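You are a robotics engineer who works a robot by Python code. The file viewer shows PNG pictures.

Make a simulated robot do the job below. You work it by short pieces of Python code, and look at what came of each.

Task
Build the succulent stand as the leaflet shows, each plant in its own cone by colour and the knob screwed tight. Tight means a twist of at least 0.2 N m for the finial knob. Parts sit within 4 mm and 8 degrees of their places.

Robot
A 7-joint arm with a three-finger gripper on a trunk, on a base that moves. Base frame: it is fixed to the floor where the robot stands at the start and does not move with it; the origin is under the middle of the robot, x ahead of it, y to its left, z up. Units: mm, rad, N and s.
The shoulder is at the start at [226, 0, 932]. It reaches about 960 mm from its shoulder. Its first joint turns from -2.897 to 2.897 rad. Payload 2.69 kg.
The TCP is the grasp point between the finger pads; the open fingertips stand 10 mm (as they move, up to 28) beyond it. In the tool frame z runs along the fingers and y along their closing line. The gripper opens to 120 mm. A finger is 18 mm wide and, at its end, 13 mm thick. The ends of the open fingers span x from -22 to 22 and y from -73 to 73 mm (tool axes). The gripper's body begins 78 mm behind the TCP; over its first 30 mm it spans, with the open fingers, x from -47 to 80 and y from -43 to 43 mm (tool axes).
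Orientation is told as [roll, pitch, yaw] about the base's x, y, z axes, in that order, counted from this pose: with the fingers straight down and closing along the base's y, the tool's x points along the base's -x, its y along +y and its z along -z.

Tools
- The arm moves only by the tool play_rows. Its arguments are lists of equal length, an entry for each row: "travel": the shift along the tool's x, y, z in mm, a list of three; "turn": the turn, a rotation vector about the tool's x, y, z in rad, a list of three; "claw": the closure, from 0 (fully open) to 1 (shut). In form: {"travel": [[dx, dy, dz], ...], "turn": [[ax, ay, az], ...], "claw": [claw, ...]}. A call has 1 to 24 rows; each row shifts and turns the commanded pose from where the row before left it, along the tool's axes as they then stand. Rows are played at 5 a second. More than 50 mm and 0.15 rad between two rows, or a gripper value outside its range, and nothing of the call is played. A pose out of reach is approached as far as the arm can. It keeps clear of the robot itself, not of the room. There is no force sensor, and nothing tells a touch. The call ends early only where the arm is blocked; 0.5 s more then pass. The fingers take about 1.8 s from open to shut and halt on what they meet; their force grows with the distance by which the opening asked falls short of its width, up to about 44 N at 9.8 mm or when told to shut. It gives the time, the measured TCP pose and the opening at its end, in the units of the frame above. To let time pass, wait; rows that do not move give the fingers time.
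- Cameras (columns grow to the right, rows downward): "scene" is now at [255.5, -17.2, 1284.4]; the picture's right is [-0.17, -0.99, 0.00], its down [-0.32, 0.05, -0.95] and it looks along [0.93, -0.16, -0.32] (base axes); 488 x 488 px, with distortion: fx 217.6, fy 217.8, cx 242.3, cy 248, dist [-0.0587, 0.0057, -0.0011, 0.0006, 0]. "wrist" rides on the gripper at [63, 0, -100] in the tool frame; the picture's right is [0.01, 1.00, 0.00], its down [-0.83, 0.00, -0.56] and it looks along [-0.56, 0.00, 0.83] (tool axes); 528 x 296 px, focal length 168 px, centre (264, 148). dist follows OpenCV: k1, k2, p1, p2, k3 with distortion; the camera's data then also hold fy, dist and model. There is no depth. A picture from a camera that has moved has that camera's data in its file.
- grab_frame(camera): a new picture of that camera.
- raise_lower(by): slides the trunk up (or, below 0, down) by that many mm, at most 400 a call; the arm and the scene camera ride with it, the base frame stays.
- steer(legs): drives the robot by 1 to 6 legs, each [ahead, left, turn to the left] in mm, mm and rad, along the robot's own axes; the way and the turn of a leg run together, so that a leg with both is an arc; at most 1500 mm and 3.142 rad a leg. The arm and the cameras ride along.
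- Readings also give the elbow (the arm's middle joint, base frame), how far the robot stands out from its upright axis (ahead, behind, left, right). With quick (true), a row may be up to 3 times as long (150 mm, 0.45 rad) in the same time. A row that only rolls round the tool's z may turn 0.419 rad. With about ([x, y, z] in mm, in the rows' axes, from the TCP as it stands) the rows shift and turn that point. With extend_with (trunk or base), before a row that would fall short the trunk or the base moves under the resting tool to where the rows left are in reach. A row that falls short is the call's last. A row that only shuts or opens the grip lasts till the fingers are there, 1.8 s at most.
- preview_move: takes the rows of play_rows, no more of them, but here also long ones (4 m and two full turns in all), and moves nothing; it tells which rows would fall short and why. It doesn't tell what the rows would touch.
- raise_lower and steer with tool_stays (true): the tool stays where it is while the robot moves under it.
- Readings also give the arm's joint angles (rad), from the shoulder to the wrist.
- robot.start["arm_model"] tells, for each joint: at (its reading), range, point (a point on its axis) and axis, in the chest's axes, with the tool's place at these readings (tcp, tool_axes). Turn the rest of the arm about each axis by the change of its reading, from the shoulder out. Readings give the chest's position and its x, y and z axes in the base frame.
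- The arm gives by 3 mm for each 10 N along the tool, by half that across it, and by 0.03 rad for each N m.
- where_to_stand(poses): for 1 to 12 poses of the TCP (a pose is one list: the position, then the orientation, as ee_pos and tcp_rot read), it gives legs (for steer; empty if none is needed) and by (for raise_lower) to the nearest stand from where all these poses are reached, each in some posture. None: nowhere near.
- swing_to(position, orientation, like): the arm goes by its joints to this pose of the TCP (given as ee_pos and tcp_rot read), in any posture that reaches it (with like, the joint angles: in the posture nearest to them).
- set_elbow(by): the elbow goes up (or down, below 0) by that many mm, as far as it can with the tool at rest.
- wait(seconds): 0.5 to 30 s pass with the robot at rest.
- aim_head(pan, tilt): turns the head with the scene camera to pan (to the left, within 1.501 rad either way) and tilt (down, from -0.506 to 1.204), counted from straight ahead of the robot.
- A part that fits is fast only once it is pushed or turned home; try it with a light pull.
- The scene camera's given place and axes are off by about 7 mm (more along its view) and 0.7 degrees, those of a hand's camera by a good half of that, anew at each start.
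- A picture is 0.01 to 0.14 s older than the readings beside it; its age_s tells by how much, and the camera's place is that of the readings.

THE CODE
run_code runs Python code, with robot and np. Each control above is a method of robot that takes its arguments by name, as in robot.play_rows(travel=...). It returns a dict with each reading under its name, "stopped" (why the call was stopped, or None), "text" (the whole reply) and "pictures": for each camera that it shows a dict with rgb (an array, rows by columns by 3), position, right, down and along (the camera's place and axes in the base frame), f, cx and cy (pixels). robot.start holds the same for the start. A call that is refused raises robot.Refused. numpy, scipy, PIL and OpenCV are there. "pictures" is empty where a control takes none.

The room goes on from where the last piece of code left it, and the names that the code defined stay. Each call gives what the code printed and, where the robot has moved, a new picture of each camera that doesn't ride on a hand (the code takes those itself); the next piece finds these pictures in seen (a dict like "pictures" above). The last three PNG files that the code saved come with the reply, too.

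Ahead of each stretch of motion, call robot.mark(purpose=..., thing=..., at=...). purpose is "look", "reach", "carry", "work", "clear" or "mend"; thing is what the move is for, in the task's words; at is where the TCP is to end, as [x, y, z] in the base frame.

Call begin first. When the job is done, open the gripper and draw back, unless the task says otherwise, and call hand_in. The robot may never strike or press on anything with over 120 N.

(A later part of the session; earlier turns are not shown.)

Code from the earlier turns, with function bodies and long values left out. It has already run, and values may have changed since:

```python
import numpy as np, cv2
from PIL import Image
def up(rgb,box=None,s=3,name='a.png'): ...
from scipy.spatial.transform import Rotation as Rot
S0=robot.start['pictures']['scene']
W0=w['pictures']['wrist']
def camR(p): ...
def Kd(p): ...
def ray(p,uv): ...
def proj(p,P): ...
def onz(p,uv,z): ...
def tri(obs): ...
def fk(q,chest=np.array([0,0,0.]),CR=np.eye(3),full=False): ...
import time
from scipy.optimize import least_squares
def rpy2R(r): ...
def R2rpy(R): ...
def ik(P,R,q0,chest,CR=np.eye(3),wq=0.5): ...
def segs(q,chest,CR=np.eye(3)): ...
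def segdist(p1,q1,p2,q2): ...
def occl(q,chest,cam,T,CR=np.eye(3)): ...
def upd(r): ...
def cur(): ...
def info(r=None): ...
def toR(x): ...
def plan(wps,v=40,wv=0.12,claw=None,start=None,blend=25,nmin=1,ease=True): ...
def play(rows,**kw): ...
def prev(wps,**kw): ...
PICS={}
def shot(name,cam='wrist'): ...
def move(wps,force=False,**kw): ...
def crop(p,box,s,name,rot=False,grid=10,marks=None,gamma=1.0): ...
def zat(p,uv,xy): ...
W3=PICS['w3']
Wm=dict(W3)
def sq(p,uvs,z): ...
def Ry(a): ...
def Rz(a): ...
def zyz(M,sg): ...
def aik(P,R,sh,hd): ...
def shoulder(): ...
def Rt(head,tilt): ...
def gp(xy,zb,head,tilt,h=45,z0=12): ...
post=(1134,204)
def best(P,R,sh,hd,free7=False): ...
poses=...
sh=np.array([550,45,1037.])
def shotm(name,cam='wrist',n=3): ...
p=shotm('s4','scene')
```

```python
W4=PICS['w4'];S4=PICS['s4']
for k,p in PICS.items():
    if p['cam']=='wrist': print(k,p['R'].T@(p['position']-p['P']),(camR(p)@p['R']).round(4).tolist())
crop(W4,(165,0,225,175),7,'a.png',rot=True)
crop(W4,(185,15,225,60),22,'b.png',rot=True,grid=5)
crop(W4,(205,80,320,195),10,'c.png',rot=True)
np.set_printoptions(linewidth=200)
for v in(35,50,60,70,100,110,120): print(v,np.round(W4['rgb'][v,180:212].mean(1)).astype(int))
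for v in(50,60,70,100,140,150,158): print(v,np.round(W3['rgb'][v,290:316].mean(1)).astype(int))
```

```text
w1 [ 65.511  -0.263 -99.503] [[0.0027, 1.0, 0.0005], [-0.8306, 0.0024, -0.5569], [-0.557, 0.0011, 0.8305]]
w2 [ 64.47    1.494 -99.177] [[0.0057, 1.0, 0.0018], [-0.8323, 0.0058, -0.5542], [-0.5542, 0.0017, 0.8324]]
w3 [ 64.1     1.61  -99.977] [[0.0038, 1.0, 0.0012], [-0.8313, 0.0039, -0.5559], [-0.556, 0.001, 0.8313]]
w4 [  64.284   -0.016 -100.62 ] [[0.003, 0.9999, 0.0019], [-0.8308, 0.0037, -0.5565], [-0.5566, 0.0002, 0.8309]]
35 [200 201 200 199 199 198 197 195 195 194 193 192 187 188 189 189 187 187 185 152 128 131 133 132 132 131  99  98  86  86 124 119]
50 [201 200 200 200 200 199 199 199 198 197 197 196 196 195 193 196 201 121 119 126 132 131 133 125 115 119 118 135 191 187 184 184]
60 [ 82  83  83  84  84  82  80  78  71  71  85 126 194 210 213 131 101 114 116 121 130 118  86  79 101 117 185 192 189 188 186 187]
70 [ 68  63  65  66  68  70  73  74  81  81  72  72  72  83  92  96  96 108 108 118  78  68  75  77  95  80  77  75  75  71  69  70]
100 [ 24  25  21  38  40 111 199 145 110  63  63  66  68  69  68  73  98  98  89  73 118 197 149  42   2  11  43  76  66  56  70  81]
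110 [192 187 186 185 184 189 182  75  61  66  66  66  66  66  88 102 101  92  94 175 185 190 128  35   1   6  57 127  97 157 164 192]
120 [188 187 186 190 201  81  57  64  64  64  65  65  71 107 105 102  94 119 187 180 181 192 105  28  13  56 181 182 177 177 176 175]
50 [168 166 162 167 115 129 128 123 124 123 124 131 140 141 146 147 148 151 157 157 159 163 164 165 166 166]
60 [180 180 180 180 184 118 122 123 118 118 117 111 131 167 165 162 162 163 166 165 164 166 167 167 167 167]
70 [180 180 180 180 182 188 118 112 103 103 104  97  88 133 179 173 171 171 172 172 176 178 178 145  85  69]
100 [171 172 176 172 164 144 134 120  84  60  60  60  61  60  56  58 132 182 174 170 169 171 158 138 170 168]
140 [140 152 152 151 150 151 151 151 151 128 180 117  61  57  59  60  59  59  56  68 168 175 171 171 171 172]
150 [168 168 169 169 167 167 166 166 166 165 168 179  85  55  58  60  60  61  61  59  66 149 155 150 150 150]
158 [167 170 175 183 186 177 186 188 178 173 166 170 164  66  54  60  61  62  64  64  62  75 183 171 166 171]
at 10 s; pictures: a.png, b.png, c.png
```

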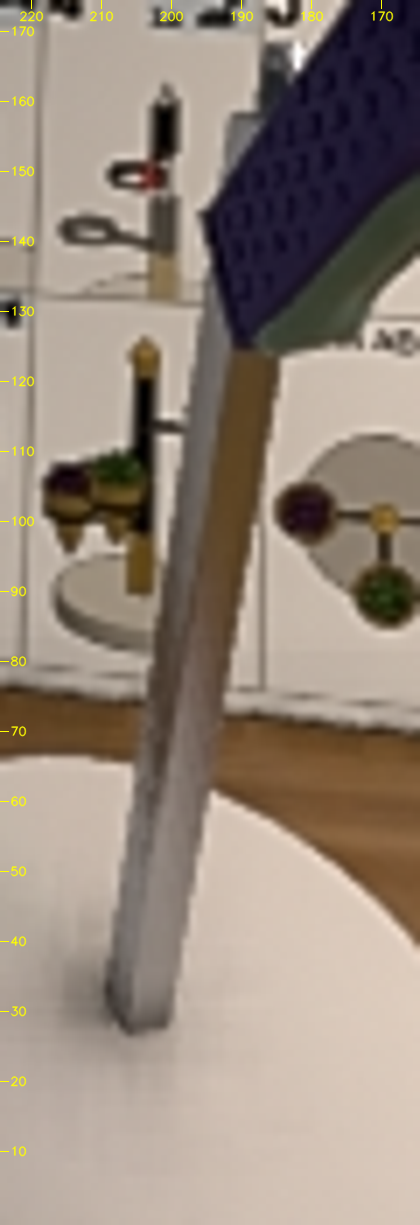

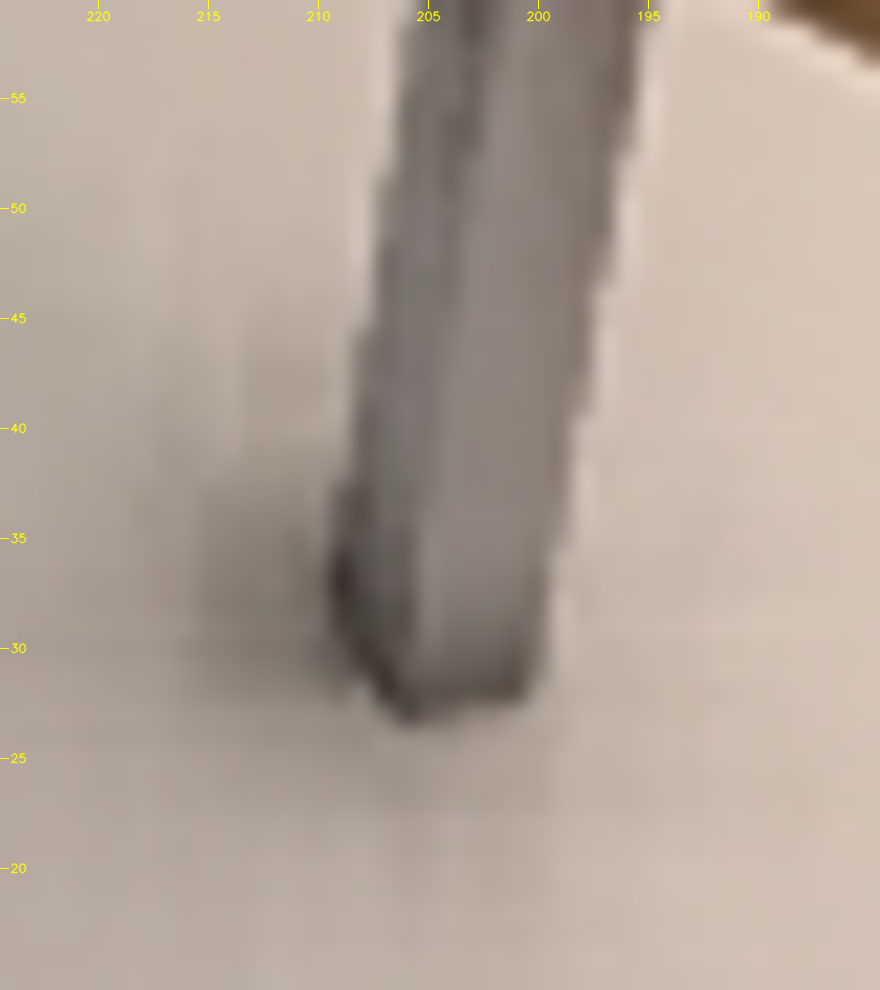

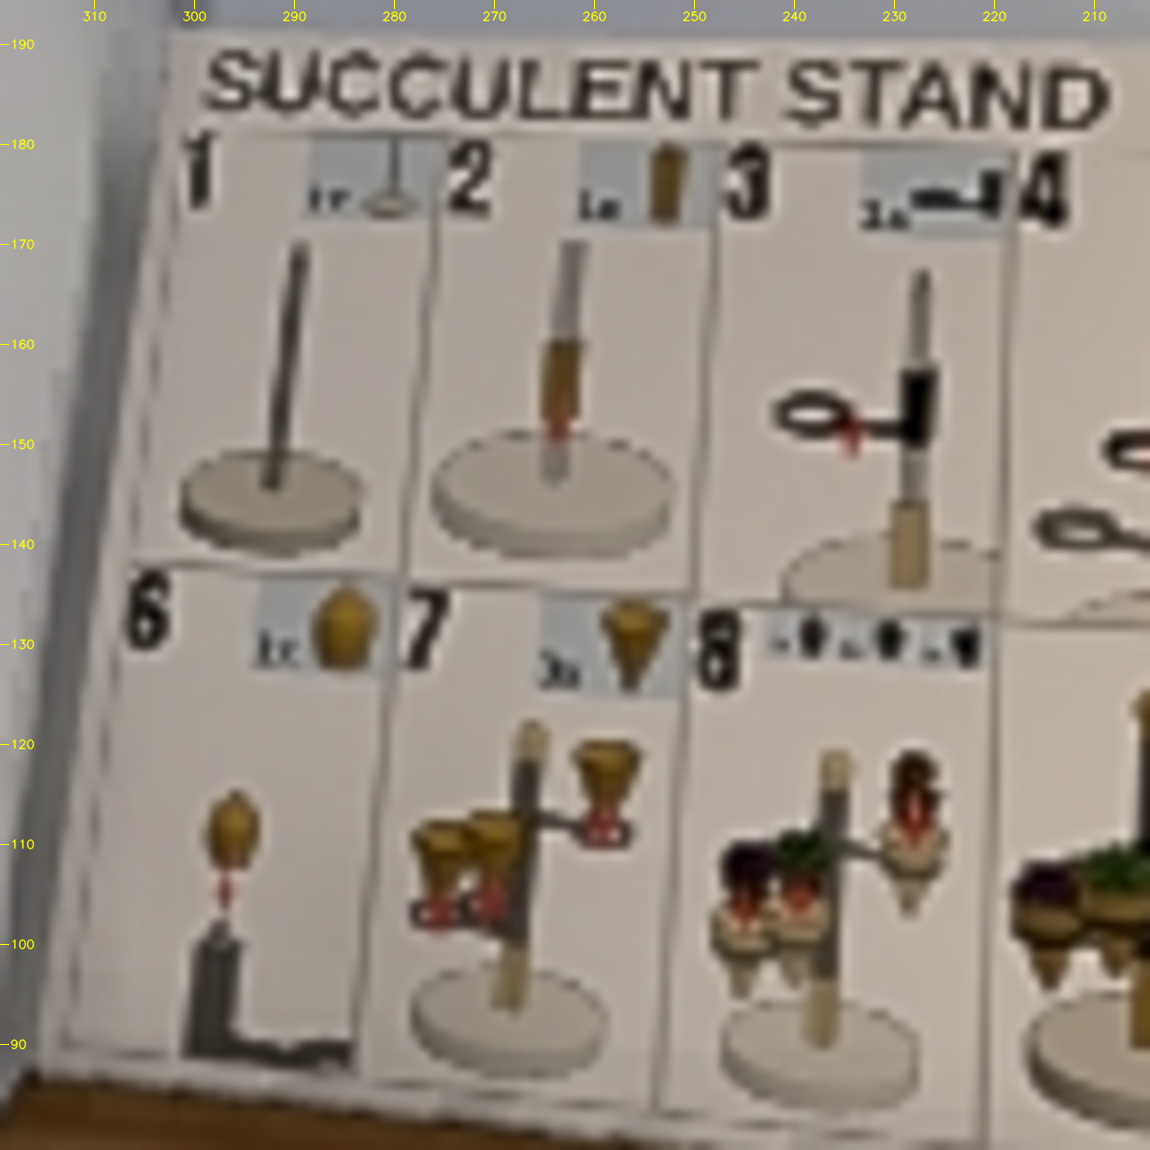

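```python
for k,p in PICS.items(): print(k,p['position'],p['along'],p['right'])
from scipy.ndimage import map_coordinates
CAL={'wrist':np.zeros(6),'scene':np.zeros(6)}   # camera-frame shift (mm), rotation (mrad)
def cc(p,cal=None,dl=None):
    """picture with corrected camera pose"""
    c=np.array((cal or CAL)[p.get('cam','scene')],float)
    if dl is None: dl=p.get('dl',np.zeros(6))
    c=c+dl
    C=camR(p); U,_,Vt=np.linalg.svd(C); C=U@Vt
    q=dict(p); q['position']=np.array(p['position'],float)+C.T@c[:3]; C2=Rot.from_rotvec(c[3:]/1000).as_matrix().T@C
    q['right'],q['down'],q['along']=C2; return q
def fproj(p,P):
    c=(np.atleast_2d(P)-p['position'])@np.array([p['right'],p['down'],p['along']]).T; x=c[:,0]/c[:,2];y=c[:,1]/c[:,2]
    if 'dist' in p:
        k1,k2,p1,p2,k3=p['dist']; r2=x*x+y*y; f=1+k1*r2+k2*r2*r2+k3*r2**3
        x,y=x*f+2*p1*x*y+p2*(r2+2*x*x),y*f+p1*(r2+2*y*y)+2*p2*x*y
    return np.c_[p['f']*x+p['cx']+PP[0],p.get('fy',p['f'])*y+p['cy']+PP[1]]
PP=np.array([-0.5,-0.5])*0
def edges(p,uv,nrm,rng=2.0,thr=12,pol=None):
    """sub-pixel colour edge along normals; returns offsets, strength"""
    t=np.arange(-rng-1,rng+1.01,0.125); tg=np.c_[-nrm[:,1],nrm[:,0]]; im=np.asarray(p['rgb'],float); V=0
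    for a in(-0.7,0,0.7):
        X=uv[:,None,:]+t[None,:,None]*nrm[:,None,:]+a*tg[:,None,:]
        V=V+np.stack([map_coordinates(im[...,c],[X[...,1],X[...,0]],order=1,mode='nearest') for c in range(3)],-1)/3
    G=V[:,8:]-V[:,:-8]; g=np.linalg.norm(G,axis=2)/np.sqrt(3); tt=t[4:-4]
    if pol is not None: g=g*(np.sign(G.mean(2))==pol)
    off=np.zeros(len(uv));st=np.zeros(len(uv))
    for i in range(len(uv)):
        j=np.argmax(g[i]*np.exp(-0.5*(tt/(rng*1.0))**2)); 
        while 0<j<len(tt)-1 and g[i,j+1]>g[i,j]: j+=1
        while 0<j<len(tt)-1 and g[i,j-1]>g[i,j]: j-=1
        m=(np.abs(tt-tt[j])<=0.9); wgt=np.maximum(g[i]-0.45*g[i,j],0)*m
        if wgt.sum()>0: off[i]=(wgt*tt).sum()/wgt.sum(); st[i]=g[i,j]
        if abs(off[i])>rng or st[i]<thr: st[i]=0
    return off,st
class Fit:
    def __init__(s): s.par={};s.sig={};s.p0={};s.cur=[];s.pts=[];s.extra=[]
    def add(s,k,v,sig=None): s.par[k]=np.atleast_1d(np.array(v,float)); s.p0[k]=s.par[k].copy(); s.sig[k]=np.broadcast_to(np.array(1e4 if sig is None else sig,float),s.par[k].shape).copy()
    def cam(s,par,name):
        p=PICS[name]; cal={c:par.get('cal_'+c,CAL[c]) for c in CAL}; return cc(p,cal,par.get('dl_'+name,None))
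    def curve(s,name,fn,rng=1.5,pol=None,thr=12,w=1.,mask=None): s.cur.append(dict(name=name,fn=fn,rng=rng,pol=pol,thr=thr,w=w,mask=mask))
    def point(s,name,fn,uv,w=1.): s.pts.append((name,fn,np.array(uv,float),w))
    def find(s,scale=1.):
        for c in s.cur:
            p=s.cam(s.par,c['name']); X,Tg=c['fn'](s.par,p); uv=fproj(p,X); d=fproj(p,X+0.1*Tg)-uv; d/=np.linalg.norm(d,axis=1)[:,None]; n=np.c_[-d[:,1],d[:,0]]
            off,st=edges(p,uv,n,c['rng']*scale,c['thr'],c['pol']); H,Wd=p['rgb'].shape[:2]
            ok=(st>0)&(uv[:,0]>2)&(uv[:,0]<Wd-3)&(uv[:,1]>2)&(uv[:,1]<H-3)
            if c['mask'] is not None: ok&=c['mask'](uv)
            c.update(n=n,obs=uv+off[:,None]*n,ok=ok)
    def unpack(s,x):
        par={};i=0
        for k,v in s.par.items(): par[k]=x[i:i+len(v)]; i+=len(v)
        return par
    def res(s,x,split=False):
        par=s.unpack(x); cams={}; out=[]
        def cam(n):
            if n not in cams: cams[n]=s.cam(par,n)
            return cams[n]
        for c in s.cur:
            p=cam(c['name']); uv=fproj(p,c['fn'](par,p)[0]); out.append((((uv-c['obs'])*c['n']).sum(1))[c['ok']]*(1 if split else c['w']/0.4))
        for n,fn,uv,w in s.pts: out.append((fproj(cam(n),fn(par))-uv).ravel()*(1 if split else w/0.4))
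        if split: return out
        out=[np.concatenate(out)] if out else [np.zeros(0)]
        out[0]=np.sign(out[0])*np.sqrt(2*np.log1p(out[0]**2/2))
        for e in s.extra: out.append(np.atleast_1d(e(par)))
        for k in par: out.append((par[k]-s.p0[k])/s.sig[k])
        return np.concatenate(out)
    def solve(s,scales=(2,1,1),show=True,keys=None):
        for sc in scales:
            s.find(sc); x=np.concatenate(list(s.par.values())); r=least_squares(s.res,x,x_scale='jac',max_nfev=25); s.par=s.unpack(r.x)
        s.sd=s.unpack(np.sqrt(np.diag(np.linalg.pinv(r.jac.T@r.jac))))
        if show:
            for k in keys or s.par: print(k,s.par[k],'+-',s.sd[k])
            o=s.res(r.x,True)
            print('res',[(c['name'],len(e),round(float(np.median(e)),2),round(float(np.median(np.abs(e))),2)) for c,e in zip(s.cur,o) if len(e)])
            if s.pts: print('pts',[(q[0],e.round(1).tolist()) for q,e in zip(s.pts,o[len(s.cur):])])
    def draw(s,name,box,sc,out,gamma=1.):
        p=s.cam(s.par,name); mk=[]
        for c in s.cur:
            if c['name']==name: mk.append((fproj(p,c['fn'](s.par,p)[0]),(0,255,255),'l')); 
            if c['name']==name and c.get('ok') is not None and c['ok'].any(): mk.append((c['obs'][c['ok']],(255,0,0)))
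        return crop(p,box,sc,out,rot=p['cam']=='wrist',marks=mk,gamma=gamma)
def circ(c,r,a0=0,a1=2*np.pi,n=40):
    a=np.linspace(a0,a1,n); return np.c_[c[0]+r*np.cos(a),c[1]+r*np.sin(a),np.full(n,c[2])],np.c_[-np.sin(a),np.cos(a),0*a]
def line(A,B,n=20):
    A=np.array(A,float);B=np.array(B,float);t=np.linspace(0,1,n)[:,None]; return A+t*(B-A),np.tile((B-A)/np.linalg.norm(B-A),(n,1))
def corner(xy,w,yaw,k):  # k: 0 near-left,1 near-right,2 far-right,3 far-left (looking along yaw)
    a=yaw+[3,5,7,1][k]*np.pi/4; return np.array(xy[:2])+w/np.sqrt(2)*np.array([np.cos(a),np.sin(a)])
def vedge(xy,z0,z1,n=20): return line([xy[0],xy[1],z0],[xy[0],xy[1],z1],n)
S0['cam']='scene';W0['cam']='wrist';PICS['s0']=S0;PICS['w0']=W0
print(tri([(W3,(307.6,172.3)),(W4,(183.7,168.3))]))
print(tri([(W3,(297.3,44)),(W4,(204.3,31))]))
```

```text
w1 [ 338.1  298.5 1181.3] [ 0.598  0.008 -0.802] [-0.005  1.     0.006]
w2 [ 645.3  181.  1284.1] [ 0.593  0.064 -0.802] [-0.101  0.995  0.005]
s2 [ 593.4 -142.1 1388.9] [ 0.945 -0.071 -0.321] [-0.075 -0.997  0.   ]
w3 [ 920.    98.7 1147.5] [ 0.929  0.192 -0.318] [-0.204  0.979 -0.006]
s3 [ 593.6 -142.2 1389.4] [ 0.945 -0.071 -0.321] [-0.075 -0.997  0.   ]
w4 [ 914.6  261.5 1147.4] [ 0.929  0.191 -0.317] [-0.203  0.979 -0.006]
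s4 [ 587.7   20.8 1389.4] [ 0.945 -0.071 -0.321] [-0.075 -0.997 -0.   ]
(array([1136.484,  205.659, 1105.126]), [array([-0. ,  0.4]), array([ 0.1, -0.4])])
(array([1135.235,  203.635,  871.316]), [array([-0.2,  1.2]), array([-0.1, -1.3])])
at 10 s; pictures: none, as the robot has not moved
```

```python
def handmask(p):
    """True where the picture is not the hand (wrist, open fingers)"""
    m=np.ones(p['rgb'].shape[:2],np.uint8)
    if p['cam']=='wrist':
        for poly in([(60,296),(125,215),(430,212),(505,296)],[(112,165),(150,135),(172,120),(194,120),(200,146),(170,190),(205,222),(140,222)],[(345,104),(375,106),(445,135),(440,180),(410,222),(345,222),(350,195),(331,158),(340,128)]):
            cv2.fillPoly(m,[np.array(poly,np.int32)],0)
    return m
sift=cv2.SIFT_create(4000,contrastThreshold=0.02)
def feats(name,mask=None):
    p=PICS[name]
    if 'kp' not in p:
        g=cv2.cvtColor(np.clip(p['rgb'],0,255).astype(np.uint8),cv2.COLOR_RGB2GRAY); g=cv2.resize(g,None,fx=2,fy=2,interpolation=cv2.INTER_CUBIC)
        m=handmask(p) if mask is None else mask
        kp,de=sift.detectAndCompute(g,cv2.resize(m,None,fx=2,fy=2,interpolation=cv2.INTER_NEAREST))
        p['kp']=(np.array([k.pt for k in kp])-0.25+0.5)/2-0.5; p['de']=de
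    return p['kp'],p['de']
def rays(p,uv):
    K,d=Kd(p); n=cv2.undistortPointsIter(np.asarray(uv,float).reshape(-1,1,2),K,d,None,None,(3,30,1e-9))[:,0]
    v=np.c_[n,np.ones(len(n))]; return v/np.linalg.norm(v,axis=1)[:,None]
def tri2(pa,pb,va,vb):
    a=va@camR(pa);b=vb@camR(pb);d=pb['position']-pa['position'];ab=(a*b).sum(1);s=(a@d-ab*(b@d))/(1-ab**2);t=(ab*(a@d)-b@d)/(1-ab**2)
    n=np.cross(a,b);n/=np.linalg.norm(n,axis=1)[:,None]
    return (pa['position']+a*s[:,None]+pb['position']+b*t[:,None])/2,(n@d)/np.sqrt((s/pa['f'])**2+(t/pb['f'])**2),s,t
def match(a,b,tol=2.5):
    ka,da=feats(a);kb,db=feats(b); ms=[m for m,n in cv2.BFMatcher().knnMatch(da,db,k=2) if m.distance<0.72*n.distance]
    if not ms: return None
    ua=ka[[m.queryIdx for m in ms]];ub=kb[[m.trainIdx for m in ms]]; va=rays(PICS[a],ua);vb=rays(PICS[b],ub)
    X,e,s,t=tri2(cc(PICS[a]),cc(PICS[b]),va,vb); k=(np.abs(e)<tol)&(s>60)&(t>60)&(s<2500)&(np.linalg.norm(ua-ub,axis=1)>3)
    return dict(a=a,b=b,va=va[k],vb=vb[k],X=X[k],e=e[k],ua=ua[k])
def addmatch(F,M,w=1.):
    def f(par):
        e=tri2(F.cam(par,M['a']),F.cam(par,M['b']),M['va'],M['vb'])[1]*w/0.35; return np.sign(e)*np.sqrt(2*np.log1p(e**2/2))
    F.extra.append(f)
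MM={}
for a,b in[('w3','w4'),('s2','s4'),('s3','s4'),('s0','s2'),('w2','w3'),('w2','w4'),('w1','w2'),('w2','s2'),('w2','s4'),('w3','s4'),('w4','s4')]:
    M=match(a,b)
    if M and len(M['e']): MM[a,b]=M; print(a,b,len(M['e']),np.median(M['e']).round(2),np.median(np.abs(M['e'])).round(2))
M=MM['w3','w4']; print(np.c_[M['ua'],M['X'],M['e']][::4].round(1))
```

```text
w3 w4 192 -0.42 0.44
s2 s4 450 0.03 0.07
s3 s4 442 -0.01 0.06
s0 s2 207 -0.1 0.18
w2 w3 11 0.26 0.74
w2 w4 7 -0.25 0.25
w1 w2 10 -0.14 0.26
w2 s2 10 0.88 0.92
w2 s4 21 1.05 1.41
w3 s4 20 0.55 1.23
w4 s4 18 0.94 0.95
[[  87.8  113.4 1831.1 -616.4  719.8   -0. ]
 [ 110.2   88.  1317.1 -187.9  892.6   -0.7]
 [ 126.6   89.4 1319.8 -156.8  887.4   -0.1]
 [ 137.7  105.1 1323.5 -126.6  924.9   -0.2]
 [ 141.2   70.8 1277.2 -112.5  862.9   -0.4]
 [ 149.5   86.4 1318.3 -109.2  873.3   -0.5]
 [ 168.9   80.4 1316.4  -68.8  848.6   -0.2]
 [ 186.9  110.2 1410.   -41.4  875.9    0. ]
 [ 222.3  134.4 1338.6   74.   975.1    0. ]
 [ 230.   109.8 1307.7   89.2  919.7   -0.6]
 [ 233.7  102.  1300.4   97.3  899.9   -0.4]
 [ 237.6  103.  1300.2  107.2  901.6   -0.5]
 [ 240.5  106.7 1302.6  115.2  909.9   -0.5]
 [ 242.4  104.8 1301.3  119.7  904.4   -0.4]
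 [ 256.3   65.3 1198.2  138.4  871.9   -0.6]
 [ 265.2  127.3 1324.7  185.   951.2   -0.7]
 [ 266.8  123.5 1318.9  188.2  941.6   -0.2]
 [ 269.2  183.3 1402.3  214.2 1090.1   -0.4]
 [ 271.4  187.6 1407.4  222.1 1101.8   -0.4]
 [ 272.2  111.1 1306.5  200.2  910.1   -0.6]
 [ 274.5  137.3 1339.1  214.8  971.2   -0.3]
 [ 276.3  172.6 1385.1  231.3 1060.8   -0.2]
 [ 279.9  184.7 1401.2  246.2 1092.9   -0.2]
 [ 281.4  185.1 1402.9  251.2 1093.9   -0.3]
 [ 282.6  130.8 1324.9  234.1  956.3   -0.5]
 [ 284.1  138.9 1336.2  241.3  975.5   -0.6]
 [ 286.   157.9 1360.9  253.6 1022.7   -0.5]
 [ 287.1  147.  1347.2  253.4  994.6   -0.5]
 [ 287.7  135.  1387.2  271.3  939.4   -0.3]
 [ 288.8  144.  1343.2  257.3  986.8   -0.7]
 [ 290.   134.4 1328.8  256.6  963.4   -0.5]
 [ 294.   112.  1299.6  259.7  908.9   -0.5]
 [ 300.8  182.1 1392.5  308.2 1085.    -0.5]
 [ 305.9  182.5 1395.8  325.7 1085.    -0.3]
 [ 313.6  181.  1393.1  349.8 1080.    -0.2]
 [ 314.8  118.1 1300.1  320.5  920.7   -0.6]
 [ 316.7  137.2 1325.6  335.5  965.4   -0.2]
 [ 319.1  150.2 1344.1  349.5  998.2   -0.5]
 [ 320.3  119.7 1303.1  338.5  922.    -0.6]
 [ 323.7  117.7 1298.4  347.   916.8   -0.4]
 [ 326.8  114.8 1293.7  354.6  909.6   -0.5]
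 [ 330.1  142.3 1330.2  379.1  975.7   -0.3]
 [ 331.2  181.7 1391.8  407.8 1080.7   -0.4]
 [ 332.   183.7 1392.6  410.5 1086.6   -0.4]
 [ 332.3  175.6 1381.6  407.4 1063.    -0.2]
 [ 334.3   97.2 1154.4  279.1  959.3   -0.6]
 [ 342.2   97.3 1265.9  390.   866.    -0.5]
 [ 357.2   96.9 1266.4  438.9  859.    -1.3]]
at 10 s; pictures: none, as the robot has not moved
```

```python
def base_fit(names):
    F=Fit(); F.add('cal_wrist',np.zeros(6),[2.5,2.5,2.5,5,5,5]); F.add('cal_scene',np.zeros(6),[4,4,7,9,9,9])
    F.par['cal_wrist']=CAL['wrist'].copy();F.par['cal_scene']=CAL['scene'].copy()
    for n in names:
        F.add('dl_'+n,np.zeros(6),[.4,.4,.4,.8,.8,.8]); F.par['dl_'+n]=np.array(PICS[n].get('dl',np.zeros(6)))
    return F
def add_stand(F):
    F.add('post',[1135.5,204.5,0.3]); F.add('pw',[11.]); F.add('disc',[80,866.]); F.add('ztop',[1093.,1105.])
    dtop=lambda a0,a1,n:(lambda par,p:circ([par['post'][0],par['post'][1],par['disc'][1]],par['disc'][0],a0,a1,n))
    pe=lambda k,z0,z1,n=20:(lambda par,p:vedge(corner(par['post'],par['pw'][0],par['post'][2],k),z0,z1,n))
    F.curve('w3',dtop(-2.1,0.3,30),thr=15);F.curve('w3',dtop(0.65,2.4,25),thr=15)
    F.curve('w4',dtop(-0.05,1.9,25),thr=15);F.curve('w4',dtop(-2.0,-0.5,25),thr=15)
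    F.curve('w2',dtop(0.3,6.0,40),thr=12,rng=1.2)
    F.curve('s3',dtop(0.8,6.6,40),thr=12,rng=1.2); F.curve('s4',dtop(0.5,6.4,40),thr=12,rng=1.2)
    F.curve('w3',pe(0,880,1085,40));F.curve('w3',pe(2,880,1085,40))
    F.curve('w4',pe(3,880,1030,30));F.curve('w4',pe(1,880,1030,30));F.curve('w4',pe(0,985,1030,15),rng=1.2)
    F.curve('w4',pe(3,1078,1090,4))
    F.point('w3',lambda par:np.r_[par['post'][:2],par['ztop'][1]],(307.6,172.3),0.7);F.point('w4',lambda par:np.r_[par['post'][:2],par['ztop'][1]],(183.7,168.3),0.5)
    F.point('w4',lambda par:np.r_[corner(par['post'],par['pw'][0],par['post'][2],3),par['ztop'][0]],(191.5,158.5),0.7)
    F.point('w3',lambda par:np.r_[corner(par['post'],par['pw'][0],par['post'][2],2),par['ztop'][0]],(302.6,163.4),0.7)
F=base_fit(['w1','w2','w3','w4','s0','s2','s3','s4']); add_stand(F)
for k,M in MM.items(): addmatch(F,M,0.5 if len(M['e'])>100 else 0.6)
t=time.time();F.solve((2,1.3,1));print(time.time()-t)
F.draw('w3',(245,0,350,180),6,'a.png');F.draw('w4',(140,0,260,180),6,'b.png');F.draw('s4',(135,285,210,385),9,'c.png')
```

```text
cal_wrist [-0.947  3.734 -9.944  3.785  0.989  7.502] +- [2.169 1.857 1.333 1.575 1.531 0.887]
cal_scene [-5.394  3.846  1.774 -4.795  1.64   0.417] +- [2.585 2.46  2.041 2.153 2.396 2.   ]
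dl_w1 [-0.026  0.    -0.032 -0.071 -0.142  0.062] +- [0.398 0.4   0.397 0.796 0.749 0.798]
dl_w2 [ 0.196  0.393  0.025 -0.823  0.466 -0.367] +- [0.381 0.389 0.392 0.75  0.702 0.765]
dl_w3 [-0.553 -0.081  0.164  0.162 -0.482  0.521] +- [0.365 0.339 0.349 0.68  0.754 0.689]
dl_w4 [ 0.359 -0.217 -0.411  0.828  0.183 -0.024] +- [0.366 0.34  0.35  0.683 0.758 0.692]
dl_s0 [ 0.06  -0.024 -0.03   0.14   0.312  0.075] +- [0.389 0.391 0.395 0.649 0.63  0.673]
dl_s2 [-0.059 -0.021  0.016 -0.24  -0.027  0.069] +- [0.39  0.36  0.341 0.546 0.616 0.562]
dl_s3 [-0.038  0.06  -0.059  0.005  0.057 -0.011] +- [0.372 0.358 0.335 0.55  0.644 0.586]
dl_s4 [-0.017  0.023  0.079  0.057 -0.329 -0.129] +- [0.371 0.353 0.342 0.549 0.594 0.532]
post [1128.963  203.061    0.33 ] +- [1.702 2.217 0.014]
pw [11.259] +- [0.099]
disc [ 79.916 871.129] +- [0.244 2.298]
ztop [1096.439 1110.526] +- [1.977 1.983]
res [('w3', 30, -0.05, 0.08), ('w3', 25, 0.0, 0.05), ('w4', 25, 0.07, 0.13), ('w4', 23, -0.02, 0.08), ('w2', 40, -0.03, 0.07), ('s3', 40, -0.06, 0.11), ('s4', 40, 0.01, 0.09), ('w3', 36, 0.09, 0.12), ('w3', 38, 0.02, 0.19), ('w4', 30, 0.03, 0.18), ('w4', 28, 0.05, 0.13), ('w4', 13, -0.07, 0.15), ('w4', 4, -0.23, 0.47)]
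pts [('w3', [0.3, -0.1]), ('w4', [-0.0, 0.1]), ('w4', [0.4, 0.0]), ('w3', [0.1, 0.0])]
16.393932819366455
at 10 s; pictures: a.png, b.png, c.png
```

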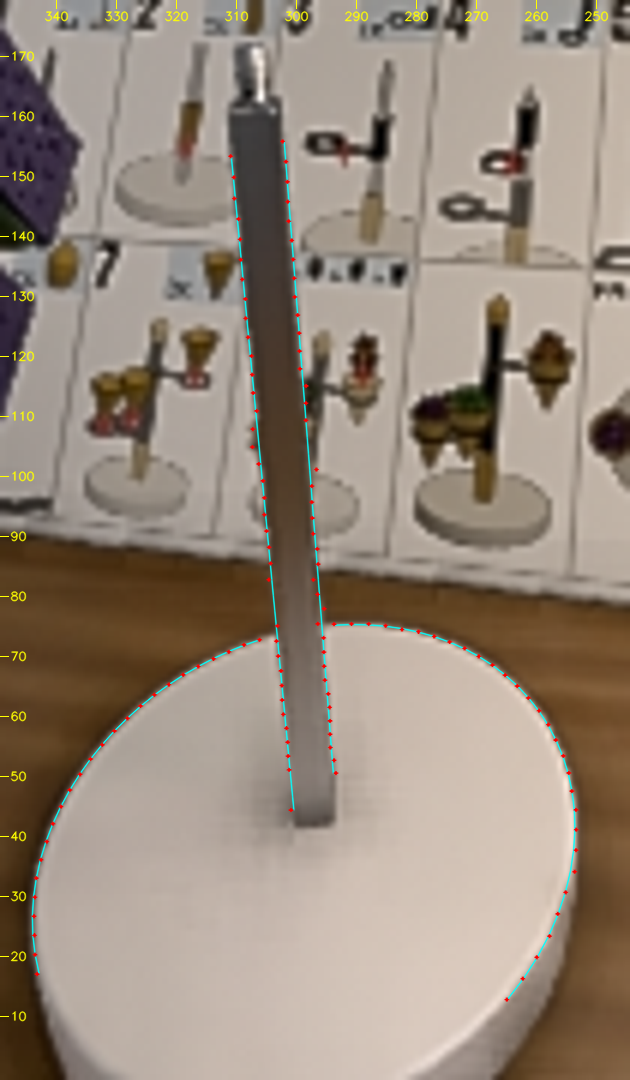

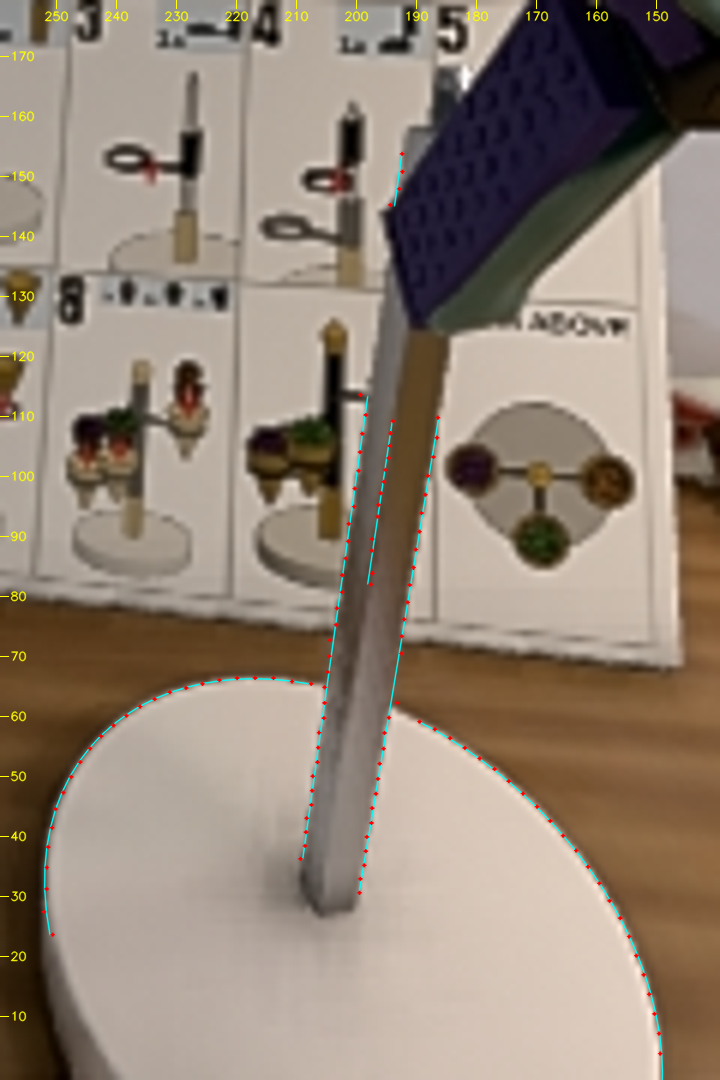

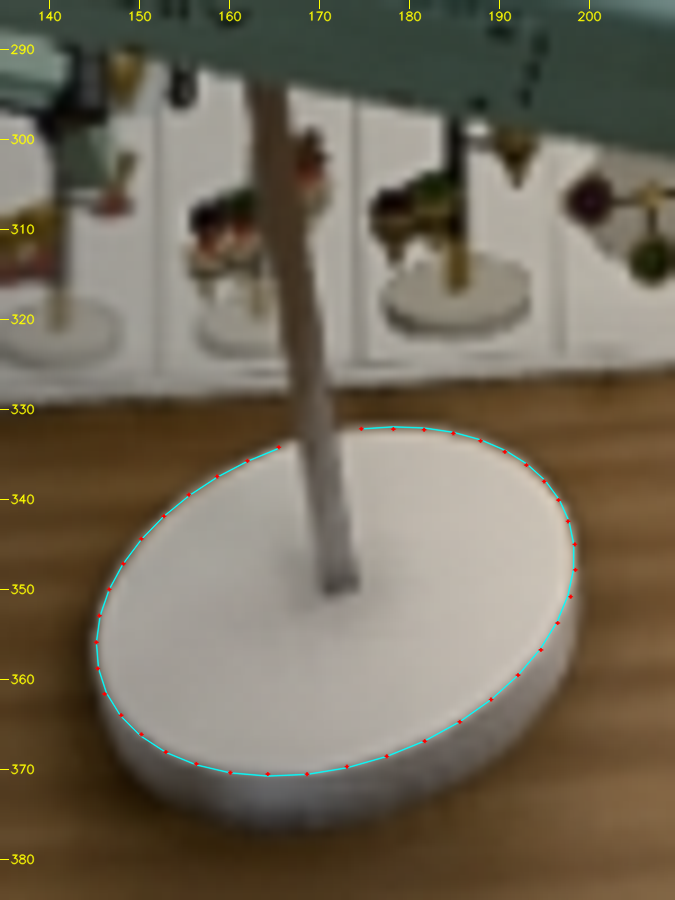

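```python
def commit(F):
    for k,v in F.par.items():
        if k.startswith('cal_'): CAL[k[4:]]=v.copy()
        if k.startswith('dl_'): PICS[k[3:]]['dl']=v.copy()
commit(F); F1=F
def tool2w(p,X): return p['P']+np.atleast_2d(X)@p['R'].T
p=cc(W0)
tips=[(9,-60,10),(-9,-60,10),(22,60,10),(4,60,10),(-4,60,10),(-22,60,10)]
uv=fproj(p,tool2w(p,tips)); print(uv)
a=crop(W0,(150,110,210,190),12,None,rot=True,marks=[(uv,(255,0,0))],gamma=0.7); b=crop(W0,(325,100,385,180),12,None,rot=True,marks=[(uv,(255,0,0))],gamma=0.7)
Image.fromarray(np.hstack([b,a])).save('a.png')
crop(S4,(325,340,420,475),9,'b.png',gamma=0.8)
```

```text
Traceback (most recent call last):
  File "code20", line 10, in <module>
    uv=fproj(p,tool2w(p,tips)); print(uv)
               ~~~~~~^^^^^^^^
  File "code20", line 7, in tool2w
    def tool2w(p,X): return p['P']+np.atleast_2d(X)@p['R'].T
                            ~^^^^^
KeyError: 'P'
at 10 s; pictures: none, as the robot has not moved
```

```python
W0['P']=np.array(robot.start['ee_pos'],float);W0['R']=rpy2R(robot.start['tcp_rot'])
# mean given mount of the wrist camera in the tool frame
def mount():
    ws=[p for p in PICS.values() if p['cam']=='wrist']
    c=np.mean([p['R'].T@(p['position']-p['P']) for p in ws],0); A=Rot.from_matrix([(camR(p)@p['R']) for p in ws]).mean().as_matrix(); return c,A
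MC,MA=mount(); print(MC,MA)
def toolcam(cal=None):
    return cc(dict(cam='wrist',position=MC,right=MA[0],down=MA[1],along=MA[2],f=168.5,cx=264.,cy=148.),cal)
uv=fproj(toolcam(),tips); print(uv,toolcam()['position'])
a=crop(W0,(150,110,210,190),12,None,rot=True,marks=[(uv,(255,0,0))],gamma=0.7); b=crop(W0,(325,100,385,180),12,None,rot=True,marks=[(uv,(255,0,0))],gamma=0.7)
Image.fromarray(np.hstack([b,a])).save('a.png')
_=crop(S4,(325,340,420,475),9,'b.png',gamma=0.8)
```

```text
[ 64.333   0.513 -99.928] [[ 0.004  1.     0.001]
 [-0.831  0.004 -0.556]
 [-0.556  0.001  0.831]]
[[187.471 124.847]
 [192.865 144.277]
 [344.841 108.44 ]
 [338.919 130.068]
 [336.558 138.691]
 [331.757 156.226]] [  66.751   -0.434 -110.271]
at 10 s; pictures: a.png, b.png
```

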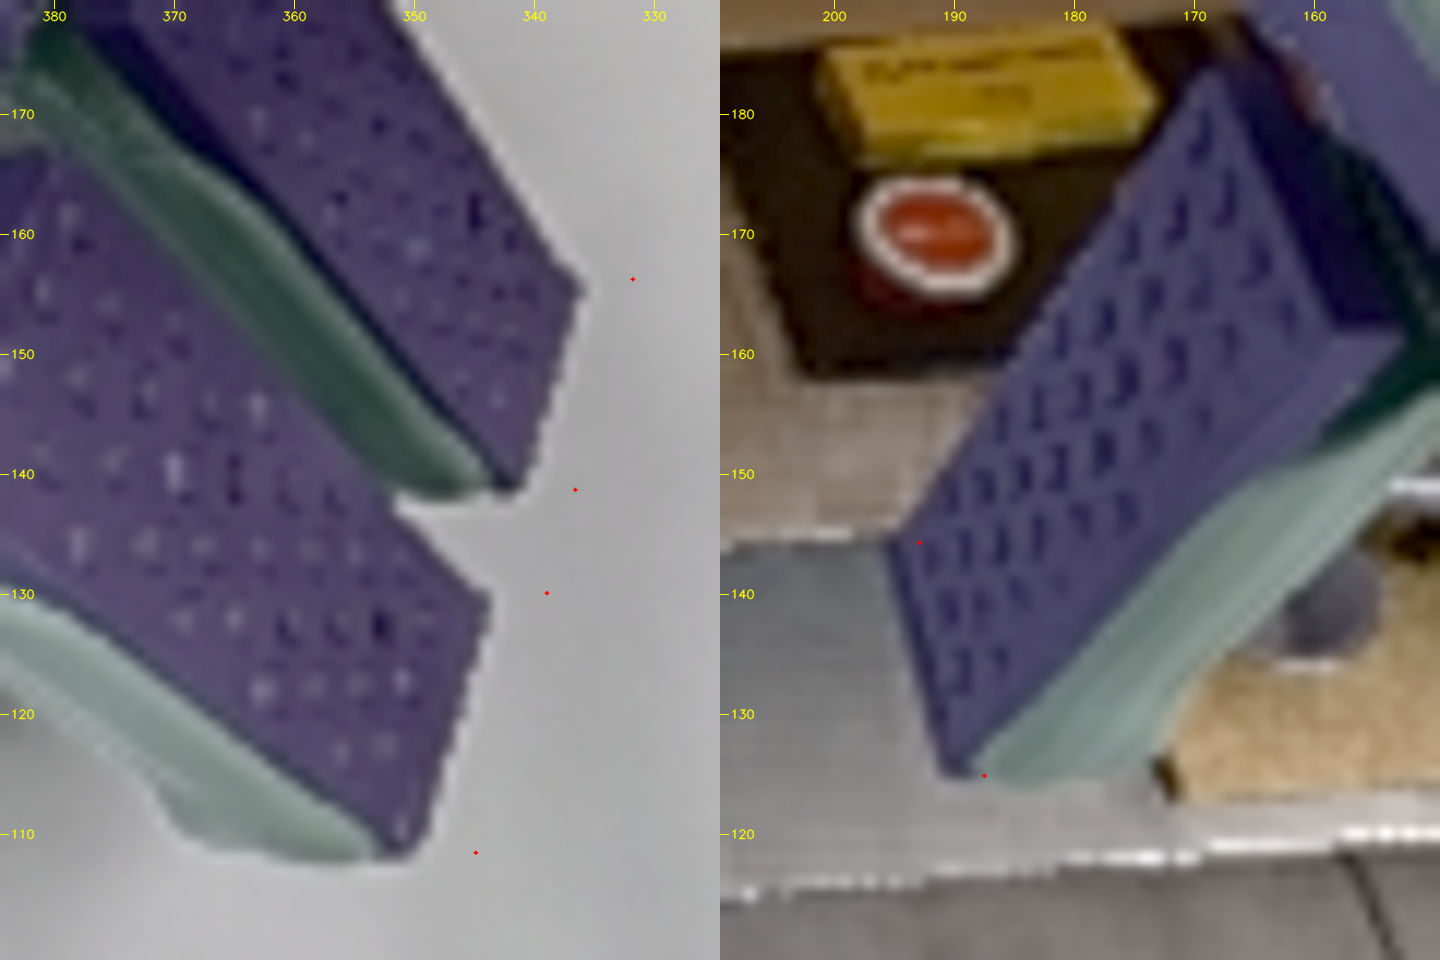

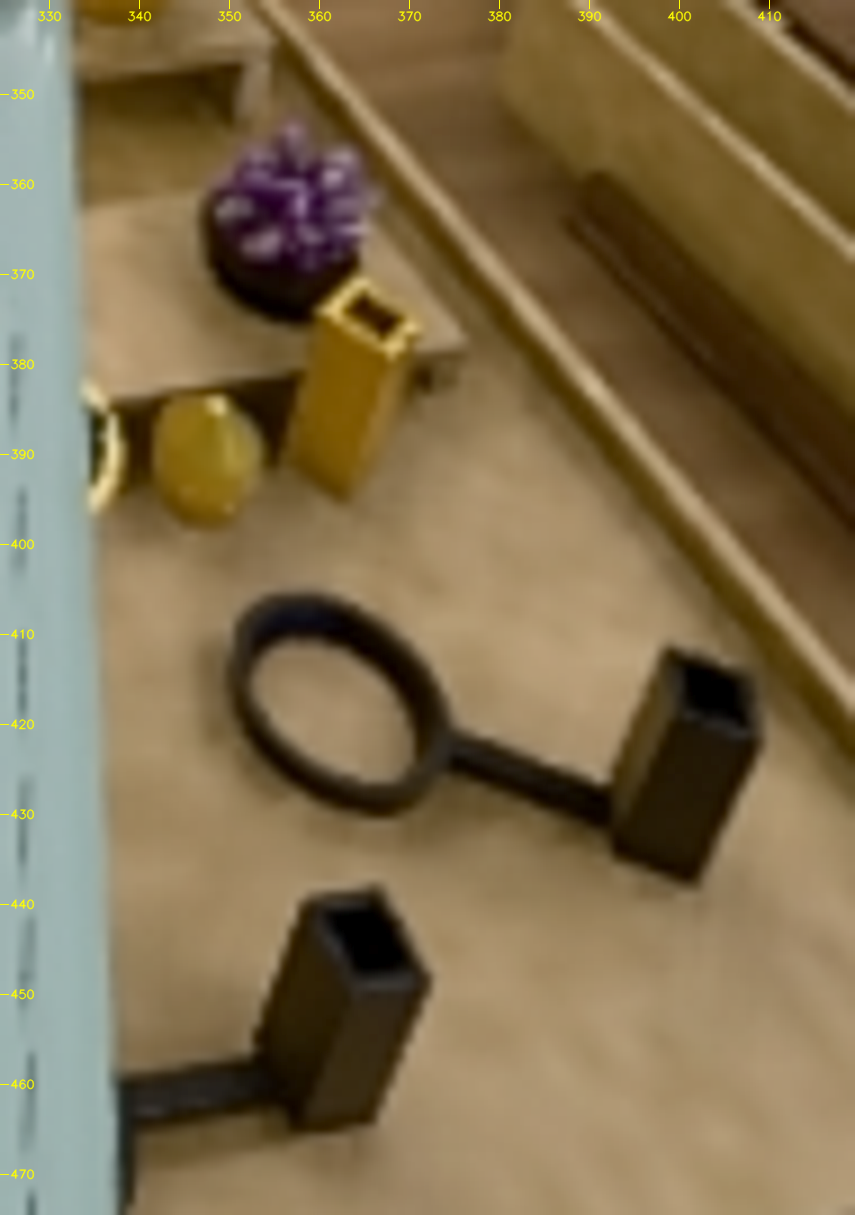

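```python
TIPUV=np.array([(191.2,124.8),(195.7,144.3),(349.3,108.3),(343.7,130),(341,138.5),(335.8,156)])
def add_fingers(F):
    F.add('fing',[60.3,10.],[0.8,0.6]); F.add('dmount',np.zeros(3),0.35)
    def f(par):
        T=np.array(tips,float);T[:,1]*=par['fing'][0]/60;T[:,2]=par['fing'][1]
        return ((fproj(toolcam({'wrist':par['cal_wrist']}),T+par['dmount'])-TIPUV)/0.6).ravel()
    F.extra.append(f)
def base_fit(names,free=True):
    F=Fit()
    if free:
        F.add('cal_wrist',np.zeros(6),[3,3,7,5,5,5]); F.add('cal_scene',np.zeros(6),[4,4,10,9,9,9])
        F.par['cal_wrist']=CAL['wrist'].copy();F.par['cal_scene']=CAL['scene'].copy()
    for n in names:
        F.add('dl_'+n,np.zeros(6),[.4,.4,.4,.8,.8,.8]); F.par['dl_'+n]=np.array(PICS[n].get('dl',np.zeros(6)))
    return F
F=base_fit(['w1','w2','w3','w4','s0','s2','s3','s4']); add_stand(F); add_fingers(F)
for k in('post','pw','disc','ztop'): F.par[k]=F1.par[k].copy()
for k,M in MM.items(): addmatch(F,M,0.5 if len(M['e'])>100 else 0.6)
F.solve((1,1),keys=['cal_wrist','cal_scene','post','pw','disc','ztop','fing','dmount']); commit(F); F1=F
def T(*obs):
    X,r=tri([(cc(PICS[n]),uv) for n,uv in obs]); return X.round(1),np.round(r,1).tolist()
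print('spacer top',T(('s2',(303.7,382.6)),('s4',(365.3,374.7)),('w2',(71.7,145))))
print('spacer foot',T(('s2',(302,403.7)),('s4',(362.7,395.3))))
print('B top',T(('s2',(331.7,429)),('s4',(403.8,416.5)),('w2',(38.3,107))))
print('A top',T(('s2',(281.4,457.6)),('s4',(365.2,443.8)),('w2',(79.3,95))))
print('C top',T(('s3',(211.2,396.5)),('w2',(154.3,144.3))))
print('ring B',T(('s2',(294.2,428.3)),('s4',(362.2,417.7)),('w2',(90.3,114.5))))
print('ring C',T(('s3',(212.2,445.3)),('w2',(155,113.5))))
print('knob',T(('s2',(285.3,398.5)),('s4',(347.4,390.5)),('w2',(98.5,135.5))))
print('purple leaves',T(('s2',(300,368.5)),('s4',(357.5,361.5)),('w2',(81,156))))
print('purple plug',T(('s2',(299,373)),('s4',(355.5,366.5)),('w2',(87,152))))
print('cone1 rim',T(('s2',(254,395)),('s3',(254,395)),('w2',(112.5,142))))
```

```text
cal_wrist [ -3.998   4.221 -11.819   4.685   0.488   7.662] +- [0.472 0.548 1.071 1.503 1.509 0.854]
cal_scene [-2.805  3.348  1.006 -4.779  2.393  0.082] +- [1.985 2.003 1.833 2.124 2.333 1.975]
post [1127.702  199.571    0.327] +- [1.32  0.62  0.014]
pw [11.221] +- [0.098]
disc [ 79.831 872.312] +- [0.232 1.244]
ztop [1097.479 1111.547] +- [0.978 1.006]
fing [61.112  9.756] +- [0.491 0.576]
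dmount [ 0.046  0.047 -0.083] +- [0.345 0.346 0.345]
res [('w3', 30, -0.04, 0.08), ('w3', 25, -0.0, 0.05), ('w4', 25, 0.09, 0.14), ('w4', 23, -0.03, 0.08), ('w2', 40, -0.03, 0.07), ('s3', 40, -0.05, 0.11), ('s4', 40, 0.01, 0.1), ('w3', 33, 0.04, 0.14), ('w3', 38, 0.04, 0.2), ('w4', 29, 0.0, 0.15), ('w4', 28, 0.02, 0.13), ('w4', 13, -0.04, 0.15), ('w4', 4, -0.08, 0.39)]
pts [('w3', [0.4, -0.1]), ('w4', [-0.1, 0.1]), ('w4', [0.3, 0.0]), ('w3', [0.1, 0.0])]
spacer top (array([ 955.2, -314.6,  916.2]), [[-0.2, -0.2], [0.2, -0.4], [0.2, -0.5]])
spacer foot (array([ 944. , -314.1,  855.1]), [[0.0, 0.1], [-0.0, -0.1]])
B top (array([ 850.7, -338.6,  909.9]), [[0.1, -0.2], [-0.4, -0.5], [-0.2, -0.5]])
A top (array([ 812.2, -226.9,  910.3]), [[0.1, 0.1], [-0.3, -0.3], [-0.1, -0.2]])
C top (array([939.3, -96. , 912.2]), [[0.0, 0.6], [-0.0, 0.4]])
ring B (array([ 887.3, -276.9,  861.6]), [[-0.0, -0.3], [-0.1, -0.3], [-0.1, -0.4]])
ring C (array([867.9, -98.6, 863.2]), [[0.0, -0.3], [-0.0, -0.2]])
knob (array([ 946.4, -270.2,  877.1]), [[-0.3, 0.0], [0.4, -0.2], [0.3, -0.1]])
purple leaves (array([1002.8, -322.5,  908. ]), [[0.0, -0.1], [-0.1, 0.1], [-0.1, -0.0]])
purple plug (array([1004.7, -322.5,  887.9]), [[0.0, 0.3], [0.1, -0.0], [0.0, 0.3]])
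cone1 rim (array([ 927.5, -191.4,  926.3]), [[-0.0, -0.5], [-0.1, -0.1], [0.0, -0.4]])
at 10 s; pictures: none, as the robot has not moved
```

```python
robot.mark(purpose='reach',thing='spacer',at=[949,-319,909])
move([((985,-40,1075),Rt(0.4,0.6),0.3),((925,-328,1000),Rt(0.6,0.55),0.62)],v=45)
p=shotm('w5'); crop(p,(0,0,528,296),2.5,'a.png',rot=True,grid=50)
p=shotm('s5','scene'); up(p['rgb'],None,2.5,'b.png')
```

```text
NOT MOVED: would fall short: row 11, 12, 13, 14, 15, 16 (row 11: joint 6, 7 at its end (1 is at the shoulder); short by 7.0 mm and 0.017 rad; another posture of the arm reaches the last pose; with extend_with the robot looks for a place from which the rows are in reach)
at 10 s; pictures: scene, a.png, b.png
```

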